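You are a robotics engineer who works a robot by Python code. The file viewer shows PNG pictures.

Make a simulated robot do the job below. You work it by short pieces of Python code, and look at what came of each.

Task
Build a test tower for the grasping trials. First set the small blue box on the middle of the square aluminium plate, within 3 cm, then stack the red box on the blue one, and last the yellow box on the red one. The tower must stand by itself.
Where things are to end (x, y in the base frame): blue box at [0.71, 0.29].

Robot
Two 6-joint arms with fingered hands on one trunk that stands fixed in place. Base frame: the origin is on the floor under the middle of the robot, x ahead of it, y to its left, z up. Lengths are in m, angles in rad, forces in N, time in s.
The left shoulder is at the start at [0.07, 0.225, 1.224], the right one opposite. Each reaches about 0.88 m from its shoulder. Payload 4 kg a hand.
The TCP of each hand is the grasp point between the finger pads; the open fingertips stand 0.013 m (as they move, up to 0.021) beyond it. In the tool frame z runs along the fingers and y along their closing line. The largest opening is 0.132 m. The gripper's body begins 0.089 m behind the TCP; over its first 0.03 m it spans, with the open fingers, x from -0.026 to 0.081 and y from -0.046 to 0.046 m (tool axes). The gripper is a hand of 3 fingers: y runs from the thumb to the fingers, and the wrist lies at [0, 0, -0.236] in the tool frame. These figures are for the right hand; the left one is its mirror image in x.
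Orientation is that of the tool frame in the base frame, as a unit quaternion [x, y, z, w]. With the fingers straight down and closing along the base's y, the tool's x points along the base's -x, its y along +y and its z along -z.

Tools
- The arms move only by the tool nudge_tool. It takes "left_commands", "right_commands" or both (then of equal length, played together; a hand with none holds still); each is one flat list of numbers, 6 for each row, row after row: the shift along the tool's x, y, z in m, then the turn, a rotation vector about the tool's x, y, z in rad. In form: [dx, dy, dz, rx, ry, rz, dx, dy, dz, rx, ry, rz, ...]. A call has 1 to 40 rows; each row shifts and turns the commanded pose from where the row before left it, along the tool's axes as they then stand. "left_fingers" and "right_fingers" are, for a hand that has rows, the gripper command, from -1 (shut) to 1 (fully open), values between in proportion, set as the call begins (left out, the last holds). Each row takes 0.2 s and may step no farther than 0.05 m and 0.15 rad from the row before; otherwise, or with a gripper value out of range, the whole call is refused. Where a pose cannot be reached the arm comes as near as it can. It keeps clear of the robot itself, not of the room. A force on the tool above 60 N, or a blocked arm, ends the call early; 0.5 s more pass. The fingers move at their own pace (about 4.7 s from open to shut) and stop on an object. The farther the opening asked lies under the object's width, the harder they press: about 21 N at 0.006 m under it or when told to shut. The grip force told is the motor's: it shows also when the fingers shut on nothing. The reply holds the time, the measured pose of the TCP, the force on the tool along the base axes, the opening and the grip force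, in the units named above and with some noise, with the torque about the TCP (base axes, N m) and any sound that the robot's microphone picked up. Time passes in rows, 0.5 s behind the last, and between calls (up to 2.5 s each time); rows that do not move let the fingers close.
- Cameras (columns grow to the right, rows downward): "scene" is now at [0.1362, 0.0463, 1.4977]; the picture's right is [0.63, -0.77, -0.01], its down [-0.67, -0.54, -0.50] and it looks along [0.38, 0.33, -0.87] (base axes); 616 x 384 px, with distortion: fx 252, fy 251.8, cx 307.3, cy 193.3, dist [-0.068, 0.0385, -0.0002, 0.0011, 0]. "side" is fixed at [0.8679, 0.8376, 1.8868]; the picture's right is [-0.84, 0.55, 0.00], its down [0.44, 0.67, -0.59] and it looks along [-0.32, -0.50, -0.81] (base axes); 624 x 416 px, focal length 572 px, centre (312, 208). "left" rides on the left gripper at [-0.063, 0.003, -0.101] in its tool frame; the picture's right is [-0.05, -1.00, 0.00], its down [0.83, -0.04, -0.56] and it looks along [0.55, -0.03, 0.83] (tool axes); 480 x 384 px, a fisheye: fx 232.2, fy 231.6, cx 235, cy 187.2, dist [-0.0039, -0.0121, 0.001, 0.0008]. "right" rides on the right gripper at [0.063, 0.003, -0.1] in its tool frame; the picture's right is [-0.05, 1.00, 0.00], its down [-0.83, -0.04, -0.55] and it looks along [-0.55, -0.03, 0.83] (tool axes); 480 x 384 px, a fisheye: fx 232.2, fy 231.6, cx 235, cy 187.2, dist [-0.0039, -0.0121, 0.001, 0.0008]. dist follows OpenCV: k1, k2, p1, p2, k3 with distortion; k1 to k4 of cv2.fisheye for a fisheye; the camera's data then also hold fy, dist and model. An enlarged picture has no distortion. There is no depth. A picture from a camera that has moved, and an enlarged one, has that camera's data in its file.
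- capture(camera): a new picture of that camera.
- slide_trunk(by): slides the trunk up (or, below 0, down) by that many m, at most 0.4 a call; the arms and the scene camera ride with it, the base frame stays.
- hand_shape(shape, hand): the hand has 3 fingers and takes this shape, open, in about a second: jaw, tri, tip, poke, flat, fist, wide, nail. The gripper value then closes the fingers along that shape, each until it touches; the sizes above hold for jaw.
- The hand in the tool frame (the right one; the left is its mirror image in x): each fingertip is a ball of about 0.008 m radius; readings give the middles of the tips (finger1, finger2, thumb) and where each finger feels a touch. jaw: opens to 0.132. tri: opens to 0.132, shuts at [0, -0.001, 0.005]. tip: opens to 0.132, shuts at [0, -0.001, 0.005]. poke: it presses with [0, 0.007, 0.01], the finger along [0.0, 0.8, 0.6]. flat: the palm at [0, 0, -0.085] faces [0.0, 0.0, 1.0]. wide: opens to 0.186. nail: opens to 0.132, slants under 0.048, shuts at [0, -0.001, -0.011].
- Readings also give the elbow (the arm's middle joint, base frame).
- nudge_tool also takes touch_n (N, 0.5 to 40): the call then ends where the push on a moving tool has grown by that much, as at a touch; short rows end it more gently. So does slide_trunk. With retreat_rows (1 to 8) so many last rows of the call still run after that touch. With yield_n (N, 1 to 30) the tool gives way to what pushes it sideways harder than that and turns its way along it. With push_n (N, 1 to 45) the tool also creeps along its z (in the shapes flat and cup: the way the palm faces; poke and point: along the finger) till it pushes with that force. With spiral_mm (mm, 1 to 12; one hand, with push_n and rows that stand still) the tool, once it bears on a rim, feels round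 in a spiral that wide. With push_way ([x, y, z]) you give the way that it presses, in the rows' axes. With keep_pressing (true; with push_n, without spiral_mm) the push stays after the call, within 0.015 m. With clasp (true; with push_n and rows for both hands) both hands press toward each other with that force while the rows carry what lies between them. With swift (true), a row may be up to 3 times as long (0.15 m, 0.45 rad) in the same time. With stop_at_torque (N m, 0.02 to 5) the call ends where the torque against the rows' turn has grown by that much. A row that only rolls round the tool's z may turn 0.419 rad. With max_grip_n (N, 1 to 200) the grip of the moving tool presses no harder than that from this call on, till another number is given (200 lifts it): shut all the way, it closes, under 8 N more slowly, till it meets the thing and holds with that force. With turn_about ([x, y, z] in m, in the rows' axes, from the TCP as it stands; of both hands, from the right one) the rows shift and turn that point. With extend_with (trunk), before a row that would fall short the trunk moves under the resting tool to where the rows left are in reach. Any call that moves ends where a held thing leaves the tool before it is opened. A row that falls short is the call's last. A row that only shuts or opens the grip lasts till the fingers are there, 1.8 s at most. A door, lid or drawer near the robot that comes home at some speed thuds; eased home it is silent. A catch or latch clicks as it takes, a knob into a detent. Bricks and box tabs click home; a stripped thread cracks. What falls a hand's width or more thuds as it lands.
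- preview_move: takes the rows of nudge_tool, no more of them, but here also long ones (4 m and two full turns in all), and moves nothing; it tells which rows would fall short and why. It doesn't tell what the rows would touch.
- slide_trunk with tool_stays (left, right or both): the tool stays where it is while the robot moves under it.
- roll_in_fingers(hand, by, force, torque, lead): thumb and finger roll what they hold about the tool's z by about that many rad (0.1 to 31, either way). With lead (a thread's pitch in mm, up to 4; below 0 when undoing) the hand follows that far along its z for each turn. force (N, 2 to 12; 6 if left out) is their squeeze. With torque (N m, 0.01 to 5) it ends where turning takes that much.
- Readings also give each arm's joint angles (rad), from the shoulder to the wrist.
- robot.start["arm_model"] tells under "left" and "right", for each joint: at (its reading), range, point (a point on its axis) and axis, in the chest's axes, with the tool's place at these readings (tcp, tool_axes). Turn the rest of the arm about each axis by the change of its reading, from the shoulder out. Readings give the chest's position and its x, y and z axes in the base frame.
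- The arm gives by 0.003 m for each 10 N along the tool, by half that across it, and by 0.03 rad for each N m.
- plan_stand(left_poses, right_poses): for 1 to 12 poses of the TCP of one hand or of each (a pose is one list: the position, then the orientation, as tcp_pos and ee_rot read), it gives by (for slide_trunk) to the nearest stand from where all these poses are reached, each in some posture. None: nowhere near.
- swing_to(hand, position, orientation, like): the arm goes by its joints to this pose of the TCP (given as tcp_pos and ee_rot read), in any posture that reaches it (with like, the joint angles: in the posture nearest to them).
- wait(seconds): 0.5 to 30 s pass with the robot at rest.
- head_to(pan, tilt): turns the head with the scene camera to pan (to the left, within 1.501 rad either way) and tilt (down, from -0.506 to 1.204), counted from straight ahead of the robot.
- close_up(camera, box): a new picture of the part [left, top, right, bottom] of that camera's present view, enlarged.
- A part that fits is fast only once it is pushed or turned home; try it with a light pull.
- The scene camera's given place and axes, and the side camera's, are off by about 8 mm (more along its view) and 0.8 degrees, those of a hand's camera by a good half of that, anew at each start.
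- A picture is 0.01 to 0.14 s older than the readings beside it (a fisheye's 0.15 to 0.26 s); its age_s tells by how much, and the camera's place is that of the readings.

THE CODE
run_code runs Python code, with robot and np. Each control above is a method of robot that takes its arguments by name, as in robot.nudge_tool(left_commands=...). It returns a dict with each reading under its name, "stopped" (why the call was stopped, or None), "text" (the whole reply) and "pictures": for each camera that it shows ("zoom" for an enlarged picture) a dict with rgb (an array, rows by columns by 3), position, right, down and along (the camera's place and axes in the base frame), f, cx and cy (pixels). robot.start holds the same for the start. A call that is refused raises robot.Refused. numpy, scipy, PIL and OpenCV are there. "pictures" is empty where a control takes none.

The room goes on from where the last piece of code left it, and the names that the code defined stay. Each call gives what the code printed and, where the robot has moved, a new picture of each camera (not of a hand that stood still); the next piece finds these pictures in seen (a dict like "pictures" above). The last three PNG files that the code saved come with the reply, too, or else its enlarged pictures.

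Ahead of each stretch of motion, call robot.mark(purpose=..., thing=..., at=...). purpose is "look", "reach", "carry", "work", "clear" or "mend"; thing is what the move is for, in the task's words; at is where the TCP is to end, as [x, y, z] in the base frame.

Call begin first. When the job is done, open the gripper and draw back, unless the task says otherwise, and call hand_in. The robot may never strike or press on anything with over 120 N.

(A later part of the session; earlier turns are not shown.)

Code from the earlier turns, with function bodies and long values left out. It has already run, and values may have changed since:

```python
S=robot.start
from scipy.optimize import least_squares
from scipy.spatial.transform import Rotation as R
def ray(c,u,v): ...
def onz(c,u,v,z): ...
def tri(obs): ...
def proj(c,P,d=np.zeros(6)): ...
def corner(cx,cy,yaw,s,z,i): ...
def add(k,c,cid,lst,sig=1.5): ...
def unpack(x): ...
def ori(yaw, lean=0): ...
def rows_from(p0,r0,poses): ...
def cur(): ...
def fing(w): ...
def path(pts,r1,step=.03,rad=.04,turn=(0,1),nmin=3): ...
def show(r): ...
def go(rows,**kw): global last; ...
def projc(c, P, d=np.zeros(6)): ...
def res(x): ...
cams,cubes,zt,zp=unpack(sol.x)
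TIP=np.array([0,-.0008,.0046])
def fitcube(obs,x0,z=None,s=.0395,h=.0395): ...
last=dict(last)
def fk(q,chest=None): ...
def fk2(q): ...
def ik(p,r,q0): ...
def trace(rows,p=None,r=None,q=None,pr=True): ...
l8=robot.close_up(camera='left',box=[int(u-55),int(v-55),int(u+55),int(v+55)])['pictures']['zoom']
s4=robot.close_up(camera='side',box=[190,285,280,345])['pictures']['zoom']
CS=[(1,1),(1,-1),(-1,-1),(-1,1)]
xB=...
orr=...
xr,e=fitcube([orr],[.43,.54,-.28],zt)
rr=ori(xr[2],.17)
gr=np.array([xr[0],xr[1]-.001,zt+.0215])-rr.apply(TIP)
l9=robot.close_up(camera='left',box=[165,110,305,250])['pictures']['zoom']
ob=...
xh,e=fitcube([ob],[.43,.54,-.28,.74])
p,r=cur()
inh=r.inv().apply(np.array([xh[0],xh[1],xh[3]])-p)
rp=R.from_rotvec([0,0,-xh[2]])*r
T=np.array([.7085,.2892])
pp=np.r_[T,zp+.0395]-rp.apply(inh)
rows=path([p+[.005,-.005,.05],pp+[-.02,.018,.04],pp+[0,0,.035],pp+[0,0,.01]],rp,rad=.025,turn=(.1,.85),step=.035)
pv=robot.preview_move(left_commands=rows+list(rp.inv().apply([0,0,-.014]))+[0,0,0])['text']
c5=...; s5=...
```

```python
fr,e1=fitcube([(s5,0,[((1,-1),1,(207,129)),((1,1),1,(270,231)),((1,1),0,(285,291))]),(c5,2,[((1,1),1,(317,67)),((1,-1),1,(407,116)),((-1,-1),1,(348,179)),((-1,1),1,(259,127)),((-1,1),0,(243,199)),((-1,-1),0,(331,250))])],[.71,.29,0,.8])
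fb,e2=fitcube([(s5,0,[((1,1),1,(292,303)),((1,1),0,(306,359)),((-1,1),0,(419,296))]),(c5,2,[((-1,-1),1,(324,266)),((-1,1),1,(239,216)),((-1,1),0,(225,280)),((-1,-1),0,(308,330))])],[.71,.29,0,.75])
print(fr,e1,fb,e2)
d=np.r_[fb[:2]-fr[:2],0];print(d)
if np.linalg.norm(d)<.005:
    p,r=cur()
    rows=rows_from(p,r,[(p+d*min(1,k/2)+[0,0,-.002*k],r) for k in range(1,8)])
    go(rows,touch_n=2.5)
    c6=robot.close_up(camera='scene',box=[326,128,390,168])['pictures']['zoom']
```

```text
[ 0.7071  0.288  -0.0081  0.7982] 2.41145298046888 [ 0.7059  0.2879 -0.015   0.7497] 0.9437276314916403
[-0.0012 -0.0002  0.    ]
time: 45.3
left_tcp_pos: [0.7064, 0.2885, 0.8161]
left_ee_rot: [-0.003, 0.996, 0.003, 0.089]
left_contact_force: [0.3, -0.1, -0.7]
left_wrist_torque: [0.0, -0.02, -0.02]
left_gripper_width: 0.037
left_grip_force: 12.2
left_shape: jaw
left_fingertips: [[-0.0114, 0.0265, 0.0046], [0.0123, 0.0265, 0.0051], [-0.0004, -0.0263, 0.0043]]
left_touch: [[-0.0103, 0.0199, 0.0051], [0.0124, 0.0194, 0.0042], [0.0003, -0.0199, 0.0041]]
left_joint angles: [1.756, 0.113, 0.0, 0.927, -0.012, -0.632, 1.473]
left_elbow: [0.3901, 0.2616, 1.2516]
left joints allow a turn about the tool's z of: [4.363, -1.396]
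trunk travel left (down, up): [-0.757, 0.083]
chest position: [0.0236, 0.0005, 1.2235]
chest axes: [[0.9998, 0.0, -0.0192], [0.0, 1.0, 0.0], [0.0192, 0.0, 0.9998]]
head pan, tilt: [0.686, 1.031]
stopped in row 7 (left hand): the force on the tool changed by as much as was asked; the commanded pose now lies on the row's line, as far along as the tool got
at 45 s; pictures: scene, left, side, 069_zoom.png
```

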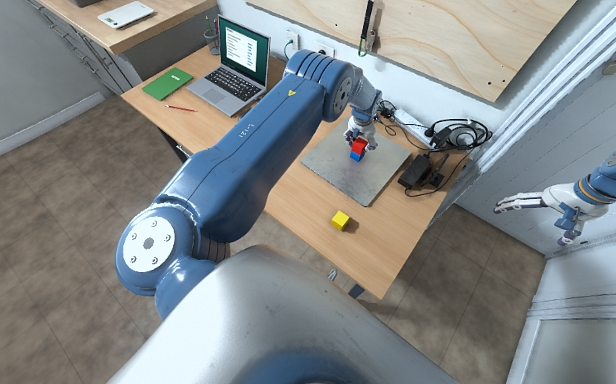

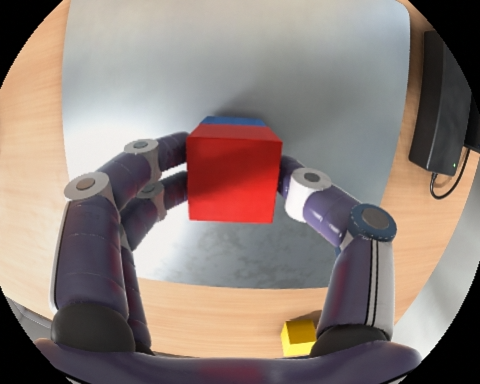

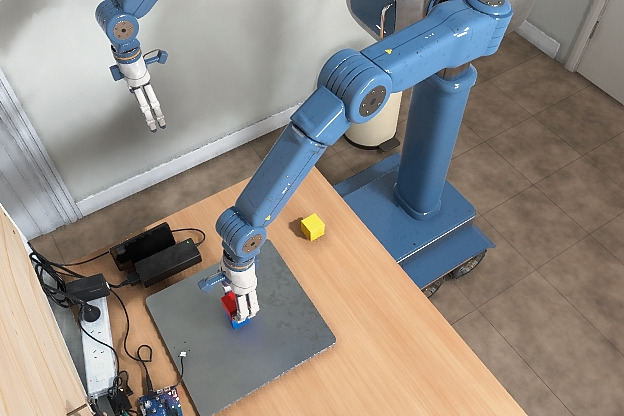

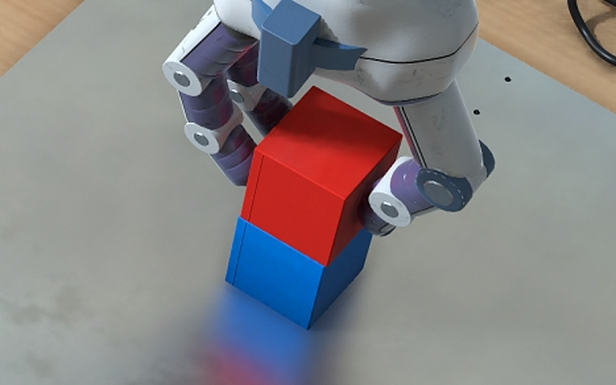

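```python
p,r=cur();red_place=p+r.apply(inh);print(red_place)
ry=ori(cubes['y'][2],.17)
gy=np.array([cubes['y'][0]+.001,cubes['y'][1]+.001,zt+.0215])-ry.apply(TIP)
rows=path([p+[0,0,.06],gy+[0,0,.10],gy+[0,0,.052]],ry,rad=.03,turn=(.15,1),step=.04)
trace(rows);print(robot.preview_move(left_commands=rows)['text'])
def smooth_wrist(rows,p,r,q0,qend,i0=0,i1=None):
    # keep the positions; let the forearm roll change evenly, by a slight sideways lean on the way
    poses=[];pp_,rr_=p,r
    for w in np.reshape(rows,(-1,6)):
        pp_=pp_+rr_.apply(w[:3]);rr_=rr_*R.from_rotvec(w[3:]);poses.append((pp_,rr_))
    n=len(poses);i1=n-1 if i1 is None else i1
    qa,_=ik(*poses[i0],q0);qb,_=ik(*poses[i1],qend)
    s=np.r_[0,np.cumsum([np.linalg.norm(poses[i+1][0]-poses[i][0]) for i in range(i0,i1)])];s/=s[-1]
    out=list(poses)
    for i in range(i0+1,i1):
        t=s[i-i0];qi=qa+(qb-qa)*t;P,Rr=poses[i];F=[0,1,3,5,6]
        def f(x):
            q=qi.copy();q[F]=x;a,b=fk2(q);return np.r_[10*(a-P),.2*(b*Rr.inv()).as_rotvec()]
        q=qi.copy();q[F]=least_squares(f,qi[F]).x
        out[i]=(P,fk2(q)[1]);print(i,round((out[i][1]*Rr.inv()).magnitude(),3),end='; ')
    print()
    return rows_from(p,r,out)
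QY=[2.1,-.27,0,2.1,-.3,.25,2.1]
rows2=smooth_wrist(rows,p,r,last['left_joint angles'],QY,i0=3)
pe,re,qe=trace(rows2)
dn=rows_from(pe,re,[(gy+[0,0,z],ry) for z in (.04,.02,0)]);trace(dn,pe,re,qe)
print(robot.preview_move(left_commands=rows2+dn)['text'])
```

```text
[0.7084 0.2889 0.7892]
[0.706 0.288 0.821] [ 1.77  0.12  0.    0.94 -0.01 -0.64  1.47] 0.0
[0.706 0.288 0.836] [ 1.81  0.12  0.    0.97 -0.02 -0.65  1.47] 0.0
[0.704 0.287 0.859] [ 1.88  0.12  0.    1.03 -0.03 -0.65  1.48] 0.0
[0.682 0.278 0.874] [ 1.98  0.11  0.    1.21 -0.05 -0.58  1.51] 0.0
[0.65  0.266 0.874] [ 2.07  0.1   0.    1.4  -0.07 -0.47  1.55] 0.0
[0.615 0.251 0.873] [ 2.13  0.07  0.    1.57 -0.08 -0.37  1.59] 0.0
[0.579 0.237 0.871] [ 2.19  0.03  0.    1.73 -0.07 -0.27  1.62] 0.0
[0.543 0.222 0.87 ] [ 2.24 -0.02  0.    1.88  0.03 -0.17  1.58] 0.0
[0.509 0.208 0.869] [ 2.28 -0.09  0.    2.01  0.48 -0.08  1.19] 0.0
[0.477 0.195 0.868] [ 2.31 -0.17  0.    2.12  1.67 -0.09  0.07] 0.0
[0.451 0.185 0.86 ] [ 2.31 -0.26  0.    2.2   2.18 -0.16 -0.37] 0.0
[0.445 0.182 0.839] [ 2.24 -0.27  0.    2.18  2.45 -0.19 -0.62] 0.0
[0.445 0.182 0.824] [ 2.19 -0.26  0.    2.16  2.59 -0.2  -0.76] 0.0
[0.445 0.182 0.819] [ 2.17 -0.26  0.    2.15  2.64 -0.2  -0.81] 0.0
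every row is in reach
left fingertips at the last pose, as now bent (base frame): [[0.457, 0.208, 0.814], [0.434, 0.208, 0.81], [0.447, 0.156, 0.813]]
4 0.018; 5 0.037; 6 0.054; 7 0.07; 8 0.086; 9 0.102; 10 0.097; 11 0.045; 12 0.011; 
[0.706 0.288 0.821] [ 1.77  0.12  0.    0.94 -0.01 -0.64  1.47] 0.0
[0.706 0.288 0.836] [ 1.81  0.12  0.    0.97 -0.02 -0.65  1.47] 0.0
[0.704 0.287 0.859] [ 1.88  0.12  0.    1.03 -0.03 -0.65  1.48] 0.0
[0.682 0.278 0.874] [ 1.98  0.11  0.    1.21 -0.05 -0.58  1.51] 0.0
[0.65  0.266 0.874] [ 2.07  0.09  0.    1.4  -0.11 -0.47  1.59] 0.0
[0.615 0.251 0.873] [ 2.14  0.05  0.    1.58 -0.16 -0.35  1.69] 0.0
[0.579 0.237 0.871] [ 2.2  -0.    0.    1.76 -0.22 -0.23  1.81] 0.0
[0.543 0.222 0.87 ] [ 2.25 -0.07  0.    1.92 -0.28 -0.09  1.93] 0.0
[0.509 0.208 0.869] [ 2.28 -0.15  0.    2.07 -0.35  0.05  2.07] 0.0
[0.477 0.195 0.868] [ 2.31 -0.23  0.    2.19 -0.4   0.19  2.19] 0.0
[0.451 0.185 0.86 ] [ 2.3  -0.31  0.    2.26 -0.44  0.29  2.3 ] 0.0
[0.445 0.182 0.839] [ 2.24 -0.3   0.    2.21 -0.48  0.25  2.33] 0.0
[0.445 0.182 0.824] [ 2.19 -0.27  0.    2.17 -0.5   0.22  2.33] 0.0
[0.445 0.182 0.819] [ 2.17 -0.26  0.    2.15 -0.51  0.2   2.33] 0.0
[0.445 0.182 0.807] [ 2.13 -0.25  0.    2.13 -0.42  0.21  2.24] 0.0
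[0.445 0.182 0.787] [ 2.06 -0.23  0.    2.09 -0.29  0.23  2.11] 0.0
[0.445 0.182 0.767] [ 1.99 -0.22  0.    2.05 -0.2   0.25  2.  ] 0.0
every row is in reach
left fingertips at the last pose, as now bent (base frame): [[0.457, 0.208, 0.762], [0.434, 0.208, 0.758], [0.447, 0.156, 0.761]]
at 45 s; pictures: scene, side
```

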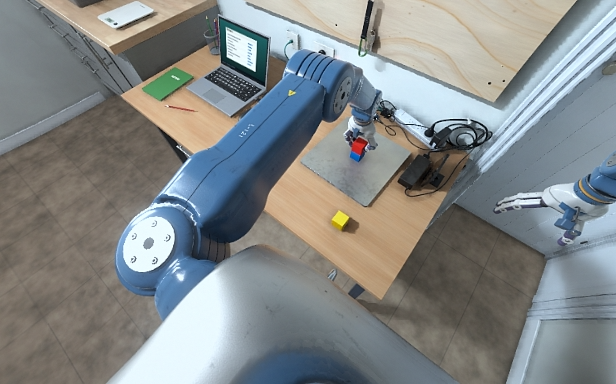

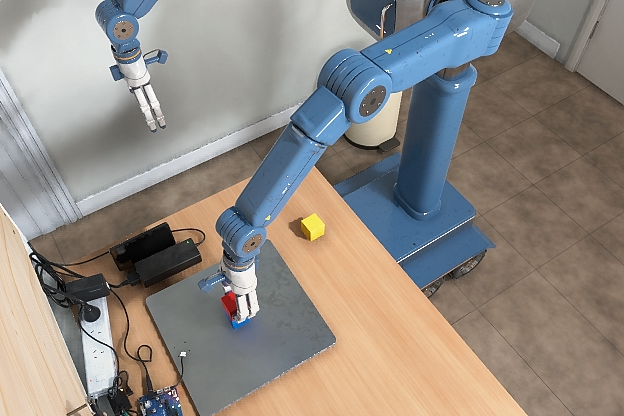

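```python
p,r=cur()
robot.mark(purpose='clear',thing='red box',at=[float(v) for v in p])
go([0.]*6,left_fingers=fing(.058))
p,r=cur()
ry=ori(cubes['y'][2],.21)
gy=np.array([cubes['y'][0]+.001,cubes['y'][1]+.001,zt+.0215])-ry.apply(TIP)
rows=path([p+[0,0,.06],gy+[0,0,.08],gy+[0,0,.052]],ry,rad=.03,turn=(.15,1),step=.038)
rows=smooth_wrist(rows,p,r,last['left_joint angles'],QY,i0=3)
robot.mark(purpose='reach',thing='yellow box',at=[float(v) for v in gy])
go(rows,left_fingers=fing(.078))
c=robot.capture(camera='left')['pictures']['left']
u,v=projc(c,[cubes['y'][0],cubes['y'][1],zt+.03],cams[1])[0]
l11=robot.close_up(camera='left',box=[int(u-55),int(v-55),int(u+55),int(v+55)])['pictures']['zoom']
s6=robot.close_up(camera='side',box=[190,278,280,338])['pictures']['zoom']
print([projc(l11,corner(*cubes['y'][:3],.0395,zt+.0395,i),cams[1])[0] for i in CS])
```

```text
time: 47.0
left_tcp_pos: [0.706, 0.2897, 0.8164]
left_ee_rot: [-0.003, 0.996, 0.003, 0.089]
left_contact_force: [0.0, -0.3, -1.2]
left_mean force: [-0.08, -0.02, 0.08]
left_wrist_torque: [-0.03, 0.02, -0.01]
left_gripper_width: 0.0574
left_grip_force: 0.1
left_shape: jaw
left_fingertips: [[-0.0118, 0.0364, 0.0051], [0.0119, 0.0374, 0.0045], [-0.0007, -0.038, 0.0042]]
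left_joint angles: [1.756, 0.115, 0.0, 0.927, -0.012, -0.632, 1.471]
left_elbow: [0.392, 0.2631, 1.252]
left joints allow a turn about the tool's z of: [4.363, -1.396]
trunk travel left (down, up): [-0.757, 0.083]
chest position: [0.0237, 0.0005, 1.2235]
chest axes: [[0.9998, 0.0, -0.0193], [0.0, 1.0, 0.0], [0.0193, 0.0, 0.9998]]
head pan, tilt: [0.686, 1.031]
4 0.009; 5 0.017; 6 0.026; 7 0.034; 8 0.044; 9 0.055; 10 0.065; 11 0.05; 12 0.013; 
time: 51.0
left_tcp_pos: [0.4452, 0.1792, 0.8175]
left_ee_rot: [-0.013, 0.994, 0.004, 0.106]
left_contact_force: [0.1, 0.1, -0.8]
left_wrist_torque: [0.01, 0.0, 0.0]
left_gripper_width: 0.0765
left_grip_force: 0.1
left_shape: jaw
left_fingertips: [[-0.0117, 0.047, 0.0056], [0.0123, 0.0465, 0.0044], [0.0002, -0.0469, 0.0039]]
left_joint angles: [2.157, -0.284, 0.0, 2.168, -0.335, 0.267, 2.187]
left_elbow: [0.3441, 0.1325, 1.3679]
left joints allow a turn about the tool's z of: [5.236, -0.698]
trunk travel left (down, up): [-0.757, 0.083]
chest position: [0.0235, 0.0005, 1.2235]
chest axes: [[0.9998, 0.0, -0.0191], [0.0, 1.0, 0.0], [0.0191, 0.0, 0.9998]]
head pan, tilt: [0.686, 1.031]
[array([117.2238, 131.8183]), array([382.7907, 145.1906]), array([358.8603, 389.6636]), array([118.6405, 379.2499])]
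at 51 s; pictures: scene, left, side, 077_zoom.png, 078_zoom.png
```

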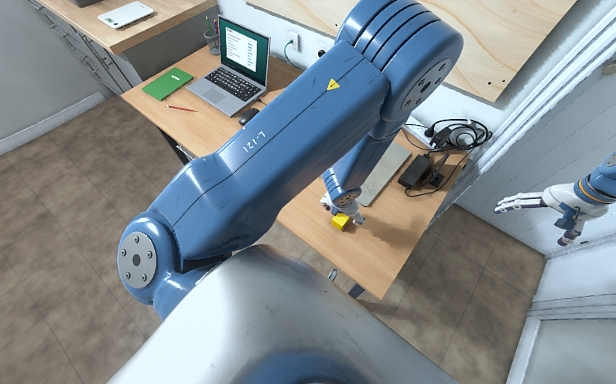

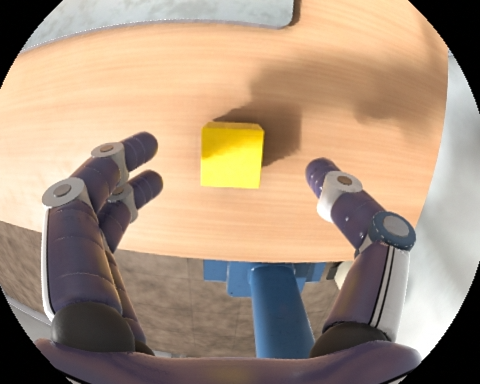

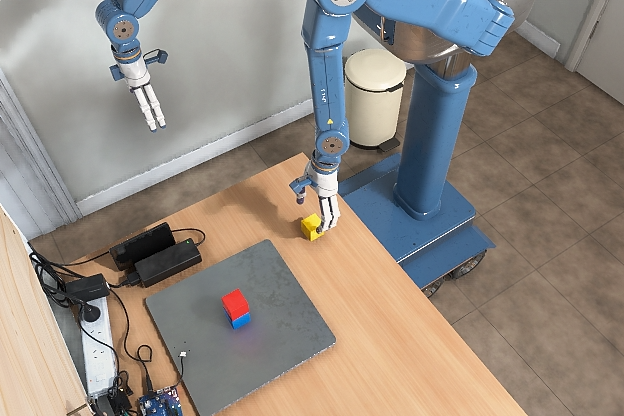

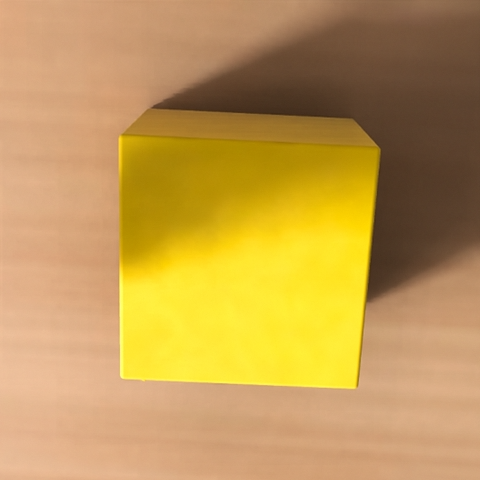

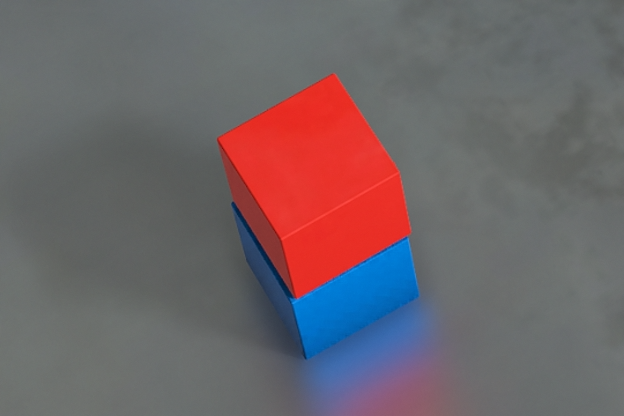

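```python
gy=np.array([cubes['y'][0],cubes['y'][1],zt+.0215])-ry.apply(TIP)
go(path([gy],ry,nmin=6),touch_n=8);print(gy)
```

```text
time: 53.5
left_tcp_pos: [0.4438, 0.1827, 0.7669]
left_ee_rot: [-0.013, 0.994, 0.003, 0.105]
left_contact_force: [-0.2, 0.3, 0.6]
left_wrist_torque: [-0.03, -0.02, 0.04]
left_gripper_width: 0.0765
left_grip_force: 0.1
left_shape: jaw
left_fingertips: [[-0.0117, 0.047, 0.0056], [0.0123, 0.0465, 0.0044], [0.0002, -0.0469, 0.0039]]
left_joint angles: [1.983, -0.229, 0.0, 2.07, -0.101, 0.323, 1.916]
left_elbow: [0.3695, 0.1511, 1.3208]
left joints allow a turn about the tool's z of: [4.887, -1.047]
trunk travel left (down, up): [-0.757, 0.083]
chest position: [0.0237, 0.0006, 1.2235]
chest axes: [[0.9998, 0.0, -0.0193], [0.0, 1.0, -0.0001], [0.0193, 0.0001, 0.9998]]
head pan, tilt: [0.686, 1.031]
[0.4441 0.1812 0.7665]
at 53 s; pictures: scene, left, side
```

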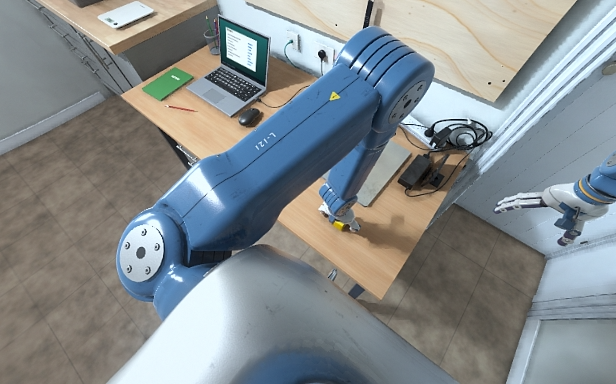

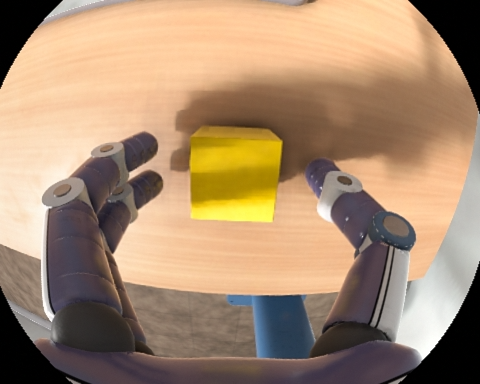

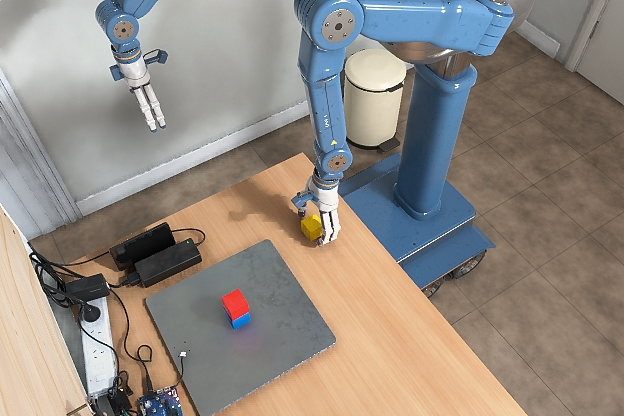

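```python
go([0.]*6,left_fingers=-1,max_grip_n=12)
l12=robot.close_up(camera='left',box=[165,110,305,250])['pictures']['zoom']
fR,e=fitcube([(s6,0,[((1,-1),1,(217,139)),((-1,-1),1,(335,73)),((-1,1),1,(400,172)),((1,1),1,(281,239)),((1,1),0,(296,299)),((-1,1),0,(411,234))])],[.71,.29,0],zp+.0395);print(fR,e,xB)
```

```text
time: 55.7
left_tcp_pos: [0.4438, 0.1827, 0.767]
left_ee_rot: [-0.013, 0.994, 0.003, 0.105]
left_contact_force: [-0.4, -0.4, -0.2]
left_mean force: [0.05, -0.03, 0.06]
left_wrist_torque: [0.02, 0.0, -0.02]
left_gripper_width: 0.0365
left_grip_force: 12.3
left_shape: jaw
left_fingertips: [[-0.0127, 0.0258, 0.0052], [0.012, 0.0259, 0.0047], [0.0004, -0.0261, 0.0039]]
left_touch: [[-0.0116, 0.0211, 0.0053], [0.0119, 0.0213, 0.005], [-0.0009, -0.0193, 0.0039]]
left_joint angles: [1.983, -0.229, 0.0, 2.07, -0.099, 0.323, 1.916]
left_elbow: [0.3695, 0.1511, 1.3208]
left joints allow a turn about the tool's z of: [4.887, -1.047]
trunk travel left (down, up): [-0.757, 0.083]
chest position: [0.0237, 0.0005, 1.2235]
chest axes: [[0.9998, 0.0, -0.0193], [0.0, 1.0, 0.0], [0.0193, 0.0, 0.9998]]
head pan, tilt: [0.686, 1.031]
[0.7048 0.287  0.0122] 0.8712978220680156 [ 0.7063  0.2878 -0.0016]
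at 56 s; pictures: scene, left, side, 083_zoom.png
```

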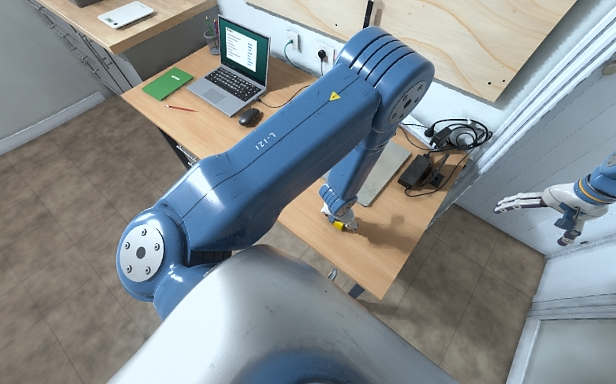

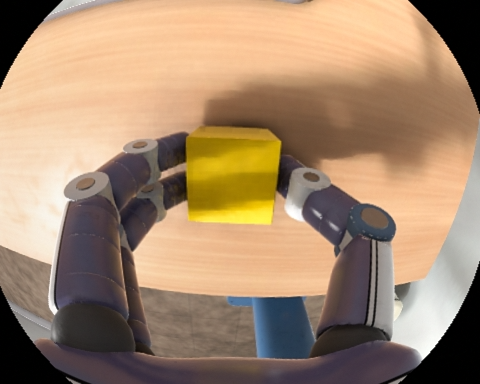

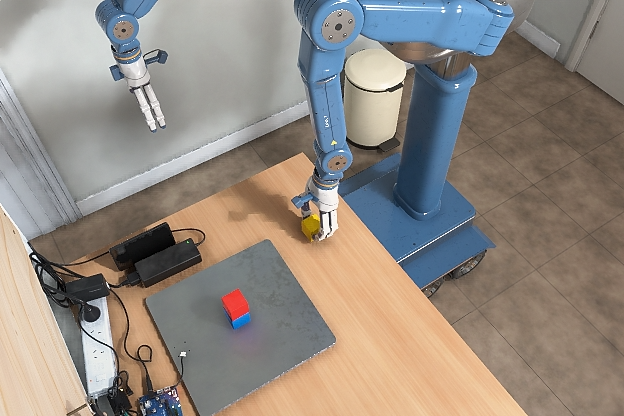

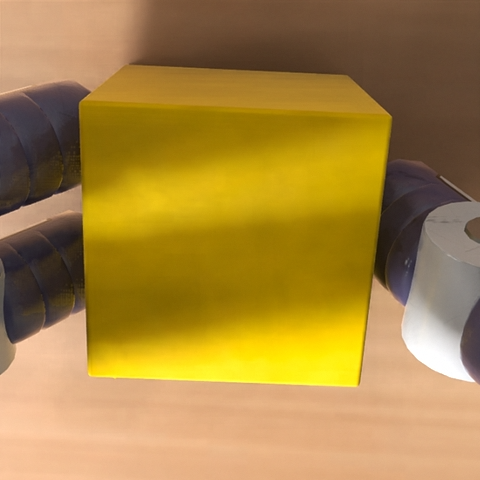

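```python
ob=(l12,1,[((1,1),1,(79,100)),((1,-1),1,(393,115)),((-1,-1),1,(359,387)),((-1,1),1,(88,377)),((1,1),0,(127,64)),((1,-1),0,(347,75))])
xh,e=fitcube([ob],[.445,.18,0,.74]);print(xh,e)
p,r=cur();inh=r.inv().apply(np.array([xh[0],xh[1],xh[3]])-p);print(inh)
rp=R.from_rotvec([0,0,-xh[2]])*r
pp=np.r_[.7085,.2892,red_place[2]+.0398]-rp.apply(inh)
rows=path([p+[0,0,.07],pp+[-.06,-.025,.04],pp+[0,0,.04],pp+[0,0,.011]],rp,rad=.03,turn=(.1,.85),step=.033)
n=len(rows)//6
rows=smooth_wrist(rows,p,r,last['left_joint angles'],S['left_joint angles'],i0=2,i1=n-4)
trace(rows)
pv=robot.preview_move(left_commands=rows+list(rp.inv().apply([0,0,-.014]))+[0,0,0])['text'];print(pv)
if pv.startswith('every'):
    robot.mark(purpose='carry',thing='yellow box',at=[float(v) for v in pp])
    go(rows);print(pp,rp.as_quat())
    s7=robot.close_up(camera='side',box=[188,272,278,332])['pictures']['zoom']
    c7=robot.close_up(camera='scene',box=[322,118,398,166])['pictures']['zoom']
    l13=robot.close_up(camera='left',box=[165,100,305,240])['pictures']['zoom']
```

```text
[0.4458 0.1827 0.0271 0.7399] 4.099172674616042
[ 0.0037 -0.0001  0.027 ]
3 0.047; 4 0.078; 5 0.068; 6 0.046; 7 0.027; 8 0.014; 9 0.006; 10 0.001; 11 0.002; 12 0.002; 
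[0.444 0.183 0.771] [ 2.   -0.23  0.    2.08 -0.13  0.32  1.95] 0.0
[0.444 0.183 0.781] [ 2.04 -0.24  0.    2.11 -0.17  0.31  1.99] 0.0
[0.444 0.183 0.798] [ 2.09 -0.26  0.    2.14 -0.24  0.29  2.07] 0.0
[0.446 0.183 0.819] [ 2.16 -0.31  0.    2.2  -0.22  0.32  2.11] 0.0
[0.461 0.189 0.838] [ 2.22 -0.3   0.    2.2  -0.21  0.28  2.08] 0.0
[0.485 0.199 0.849] [ 2.24 -0.22  0.    2.13 -0.19  0.17  1.98] 0.0
[0.513 0.211 0.857] [ 2.24 -0.12  0.    2.03 -0.18  0.04  1.87] 0.0
[0.542 0.222 0.866] [ 2.24 -0.04  0.    1.92 -0.15 -0.08  1.77] 0.0
[0.571 0.234 0.874] [ 2.22  0.02  0.    1.81 -0.13 -0.18  1.7 ] 0.0
[0.6   0.246 0.883] [ 2.2   0.06  0.    1.69 -0.11 -0.28  1.63] 0.0
[0.628 0.257 0.891] [ 2.16  0.09  0.    1.56 -0.09 -0.37  1.58] 0.0
[0.655 0.268 0.895] [ 2.12  0.11  0.    1.43 -0.08 -0.46  1.54] 0.0
[0.678 0.277 0.896] [ 2.06  0.12  0.    1.3  -0.06 -0.54  1.51] 0.0
[0.698 0.286 0.893] [ 2.    0.13  0.    1.17 -0.05 -0.6   1.49] 0.0
[0.706 0.289 0.881] [ 1.95  0.13  0.    1.1  -0.03 -0.62  1.47] 0.0
[0.706 0.289 0.871] [ 1.92  0.13  0.    1.08 -0.03 -0.61  1.47] 0.0
[0.706 0.289 0.867] [ 1.91  0.13  0.    1.08 -0.03 -0.61  1.47] 0.0
every row is in reach
left fingertips at the last pose, as now bent (base frame): [[0.719, 0.317, 0.849], [0.696, 0.317, 0.844], [0.708, 0.265, 0.847]]
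time: 59.6
left_tcp_pos: [0.707, 0.2893, 0.8639]
left_ee_rot: [-0.003, 0.995, 0.0, 0.103]
left_contact_force: [0.1, 0.7, -0.6]
left_wrist_torque: [0.01, 0.0, 0.02]
left_gripper_width: 0.0365
left_grip_force: 12.2
left_shape: jaw
left_fingertips: [[-0.0127, 0.0258, 0.0052], [0.012, 0.0259, 0.0047], [0.0004, -0.0261, 0.0039]]
left_touch: [[-0.012, 0.0215, 0.0044], [0.0105, 0.0203, 0.0057], [-0.0006, -0.0203, 0.0044]]
left_joint angles: [1.902, 0.131, 0.0, 1.063, -0.023, -0.614, 1.464]
left_elbow: [0.3821, 0.2651, 1.2966]
left joints allow a turn about the tool's z of: [4.363, -1.571]
trunk travel left (down, up): [-0.757, 0.083]
chest position: [0.0237, 0.0005, 1.2235]
chest axes: [[0.9998, 0.0, -0.0193], [0.0, 1.0, 0.0], [0.0193, 0.0, 0.9998]]
head pan, tilt: [0.686, 1.031]
[0.7065 0.2892 0.8562] [0.0005 0.9945 0.0016 0.1051]
at 60 s; pictures: scene, left, side, 087_zoom.png, 088_zoom.png, 089_zoom.png
```

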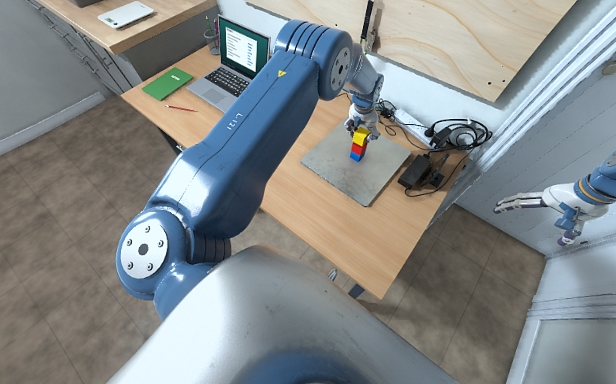

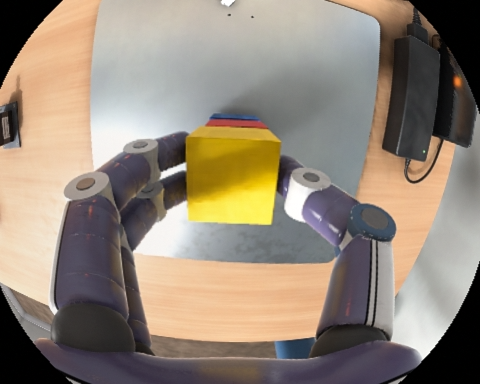

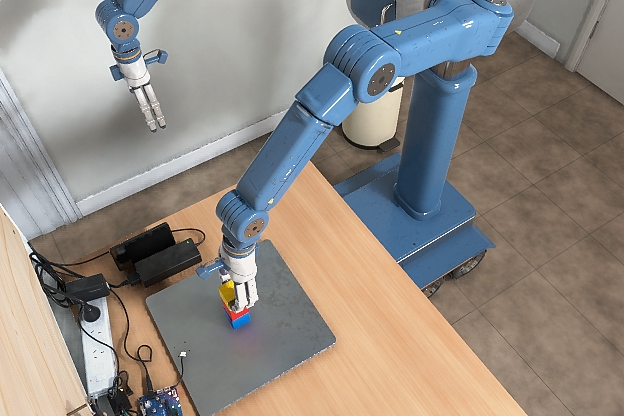

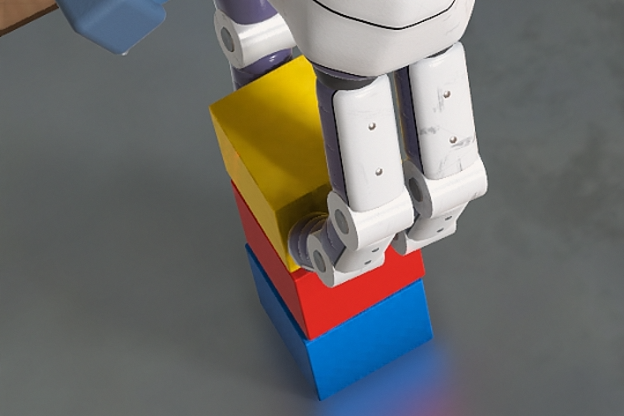

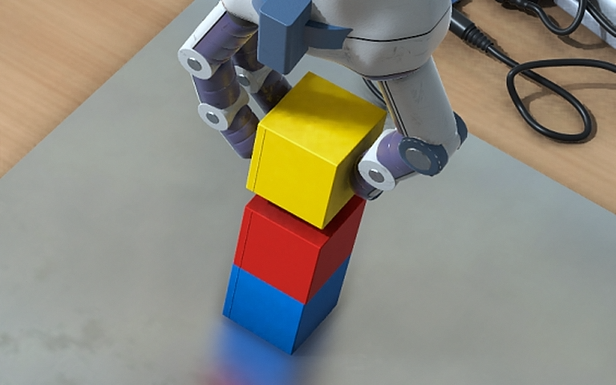

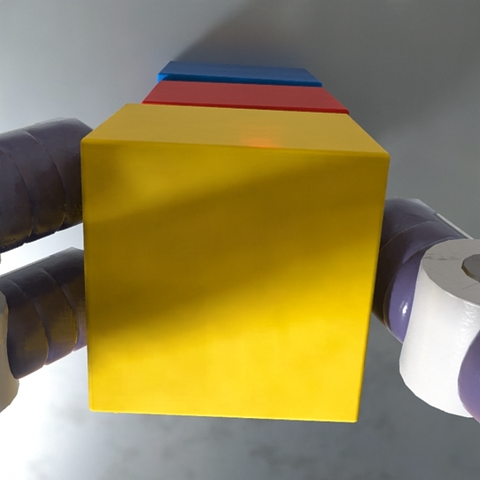

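```python
fy,e1=fitcube([(s7,0,[((1,-1),1,(208,107)),((1,1),1,(274,212)),((1,1),0,(290,273))]),(c7,2,[((1,1),1,(309,71)),((-1,-1),1,(336,166)),((-1,1),1,(259,122)),((-1,1),0,(245,187)),((-1,-1),0,(322,230))])],[.71,.29,0,.84]);print(fy,e1)
d=np.r_[(fR[:2]+xB[:2])/2-fy[:2],0];print(d)
if np.linalg.norm(d)<.005:
    p,r=cur()
    rows=rows_from(p,r,[(p+d*min(1,k/2)+[0,0,-.002*k],r) for k in range(1,8)])
    go(rows,touch_n=2.5)
    c8=robot.close_up(camera='scene',box=[322,118,398,166])['pictures']['zoom']
```

```text
[ 0.7061  0.2896 -0.002   0.8385] 2.5875890692362873
[-0.0005 -0.0022  0.    ]
time: 61.5
left_tcp_pos: [0.7057, 0.2877, 0.856]
left_ee_rot: [-0.002, 0.994, -0.001, 0.105]
left_contact_force: [0.0, 0.5, 0.3]
left_wrist_torque: [-0.02, -0.05, -0.05]
left_gripper_width: 0.0368
left_grip_force: 11.7
left_shape: jaw
left_fingertips: [[-0.0127, 0.0258, 0.0052], [0.012, 0.0259, 0.0047], [0.0004, -0.0261, 0.0039]]
left_touch: [[-0.0119, 0.0208, 0.0061], [0.0127, 0.0214, 0.0048], [0.0004, -0.0203, 0.0038]]
left_joint angles: [1.885, 0.126, 0.0, 1.061, -0.016, -0.595, 1.463]
left_elbow: [0.3833, 0.2659, 1.2952]
left joints allow a turn about the tool's z of: [4.363, -1.571]
trunk travel left (down, up): [-0.757, 0.083]
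chest position: [0.0237, 0.0005, 1.2235]
chest axes: [[0.9998, 0.0, -0.0193], [0.0, 1.0, 0.0], [0.0193, -0.0001, 0.9998]]
head pan, tilt: [0.686, 1.031]
stopped in row 7 (left hand): the force on the tool changed by as much as was asked; the commanded pose now lies on the row's line, as far along as the tool got
at 61 s; pictures: scene, left, side, 092_zoom.png
```

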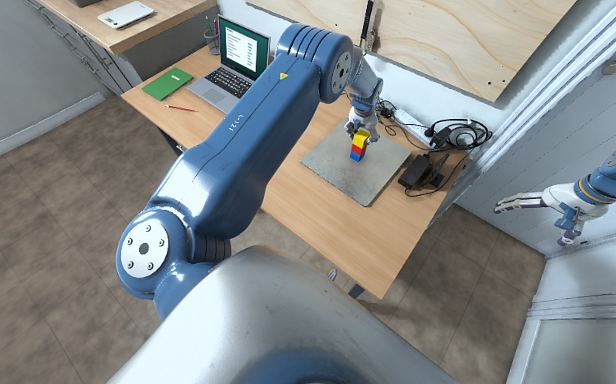

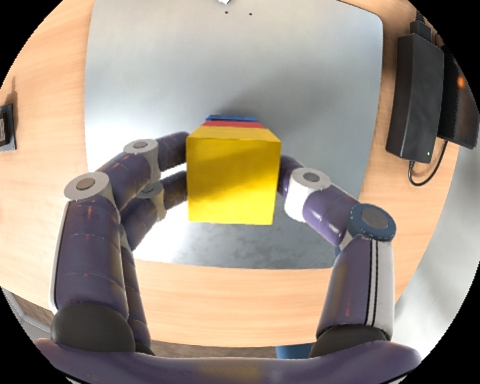

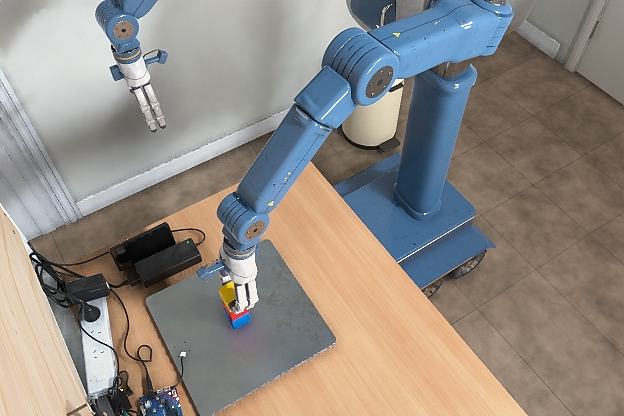

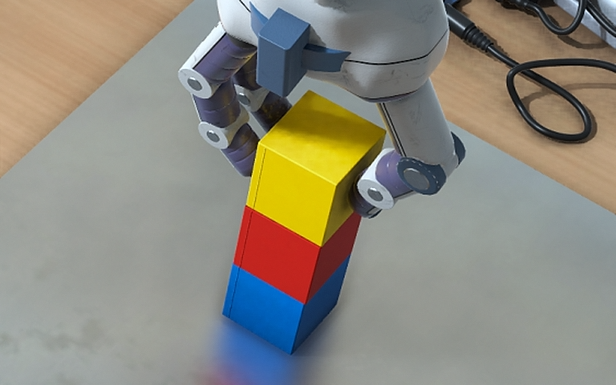

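```python
p,r=cur();end=p+[-.085,0,.135]
rows=path([p+[0,0,.07],end],r,rad=.02,step=.025)
pv=robot.preview_move(left_commands=rows)['text'];print(pv)
if pv.startswith('every'):
    robot.mark(purpose='clear',thing='yellow box',at=[float(v) for v in end])
    go([0.]*6,left_fingers=fing(.058))
    go(rows,left_fingers=1)
    s9=robot.close_up(camera='side',box=[188,272,278,332])['pictures']['zoom']
    s10=robot.close_up(camera='side',box=[120,225,360,416])['pictures']['zoom']
    c9=robot.close_up(camera='scene',box=[290,110,450,210])['pictures']['zoom']
```

```text
every row is in reach
left fingertips at the last pose, as now bent (base frame): [[0.634, 0.315, 0.989], [0.61, 0.315, 0.984], [0.622, 0.263, 0.987]]
time: 63.0
left_tcp_pos: [0.7056, 0.2877, 0.8559]
left_ee_rot: [-0.002, 0.995, -0.002, 0.104]
left_contact_force: [-0.6, 0.5, -0.1]
left_mean force: [-0.02, -0.07, -0.03]
left_wrist_torque: [-0.02, 0.0, -0.01]
left_gripper_width: 0.0581
left_grip_force: 0.1
left_shape: jaw
left_fingertips: [[-0.0129, 0.0369, 0.0048], [0.012, 0.0378, 0.0048], [-0.0001, -0.0381, 0.0038]]
left_joint angles: [1.885, 0.126, 0.0, 1.061, -0.016, -0.595, 1.463]
left_elbow: [0.3833, 0.2659, 1.2952]
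left joints allow a turn about the tool's z of: [4.363, -1.571]
trunk travel left (down, up): [-0.757, 0.083]
chest position: [0.0237, 0.0005, 1.2235]
chest axes: [[0.9998, 0.0, -0.0193], [0.0, 1.0, 0.0], [0.0193, 0.0, 0.9998]]
head pan, tilt: [0.686, 1.031]
time: 65.8
left_tcp_pos: [0.6208, 0.2889, 0.9909]
left_ee_rot: [-0.002, 0.995, -0.001, 0.103]
left_contact_force: [0.6, -0.3, -0.5]
left_wrist_torque: [0.01, -0.02, -0.02]
left_gripper_width: 0.1317
left_grip_force: 0.1
left_shape: jaw
left_fingertips: [[-0.0117, 0.074, 0.0059], [0.0123, 0.0737, 0.0056], [-0.0005, -0.0748, 0.0046]]
left_joint angles: [2.403, 0.192, 0.0, 1.623, -0.201, -0.557, 1.588]
left_elbow: [0.3038, 0.2851, 1.4391]
left joints allow a turn about the tool's z of: [4.538, -1.396]
trunk travel left (down, up): [-0.757, 0.083]
chest position: [0.0237, 0.0007, 1.2235]
chest axes: [[0.9998, 0.0, -0.0193], [0.0, 1.0, -0.0002], [0.0193, 0.0002, 0.9998]]
head pan, tilt: [0.686, 1.031]
at 66 s; pictures: scene, left, side, 097_zoom.png, 098_zoom.png, 099_zoom.png
```

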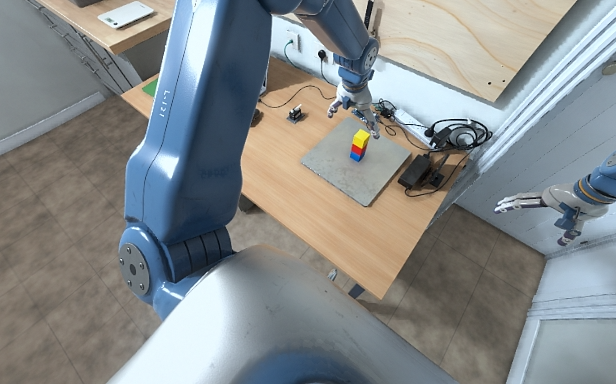

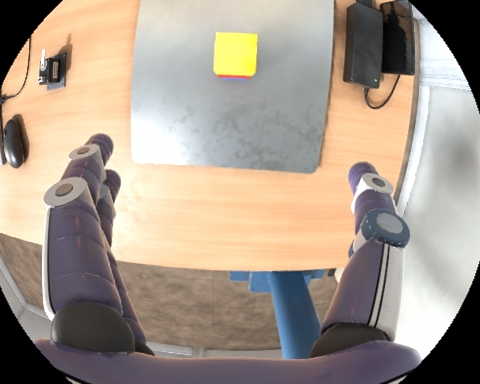

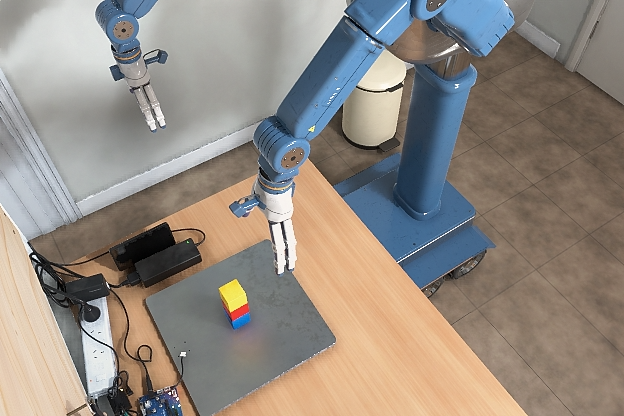

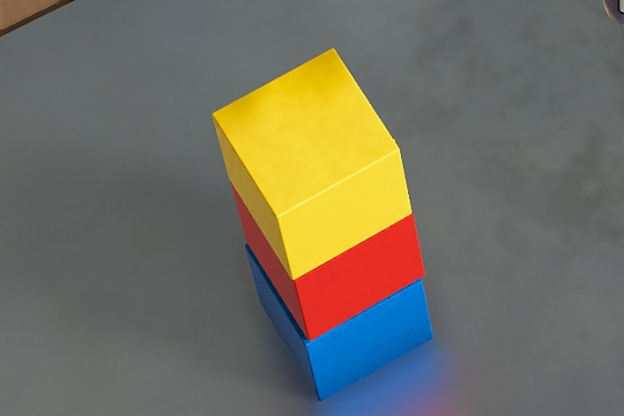

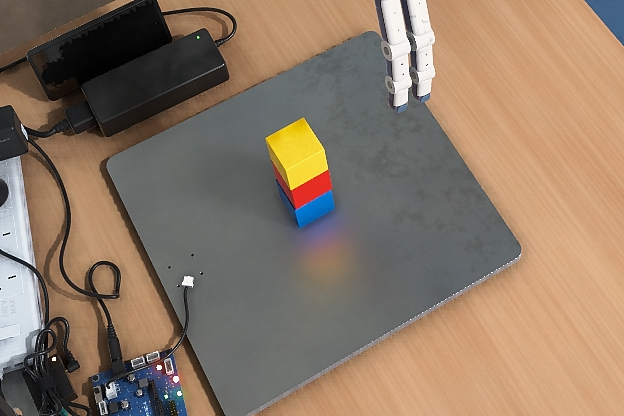

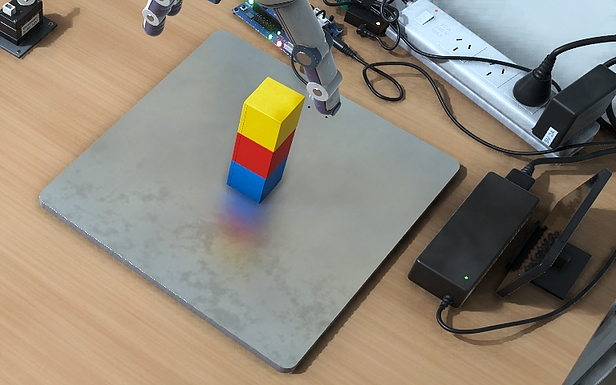

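```python
print('blue',fitcube([(s9,0,[((1,1),0,(320,401)),((-1,1),0,(433,338)),((1,1),1,(306,344)),((1,-1),1,(245,244))])],[.71,.29,0],zp))
print('yellow',fitcube([(s9,0,[((1,-1),1,(212,114)),((-1,-1),1,(333,47)),((-1,1),1,(399,149)),((1,1),1,(277,217))])],[.71,.29,0],zp+.0795))
pc=np.mean([onz(c9,*q,zp) for q in [(36,195),(220,28),(463,162),(288,372)]],0);bc=np.mean([onz(c9,*q,zp) for q in [(227,184),(282,179)]],0);print(pc,bc,np.linalg.norm(pc-bc))
z=robot.close_up(camera='side',box=[188,272,278,332])
```

```text
blue (array([ 0.7062,  0.2878, -0.0031]), np.float64(0.6847263711933351))
yellow (array([0.7051, 0.2864, 0.011 ]), np.float64(0.923965195407618))
[0.7052 0.2875 0.7499] [0.7054 0.2831 0.7499] 0.004466723793723081
at 66 s; pictures: 101_zoom.png
```

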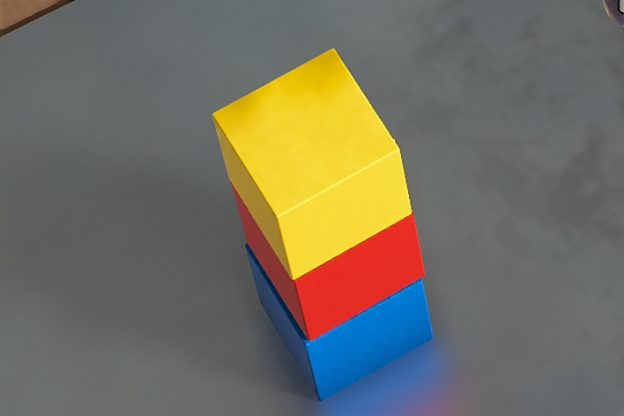

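Request:
hand_in()

```text
Handed in.
```

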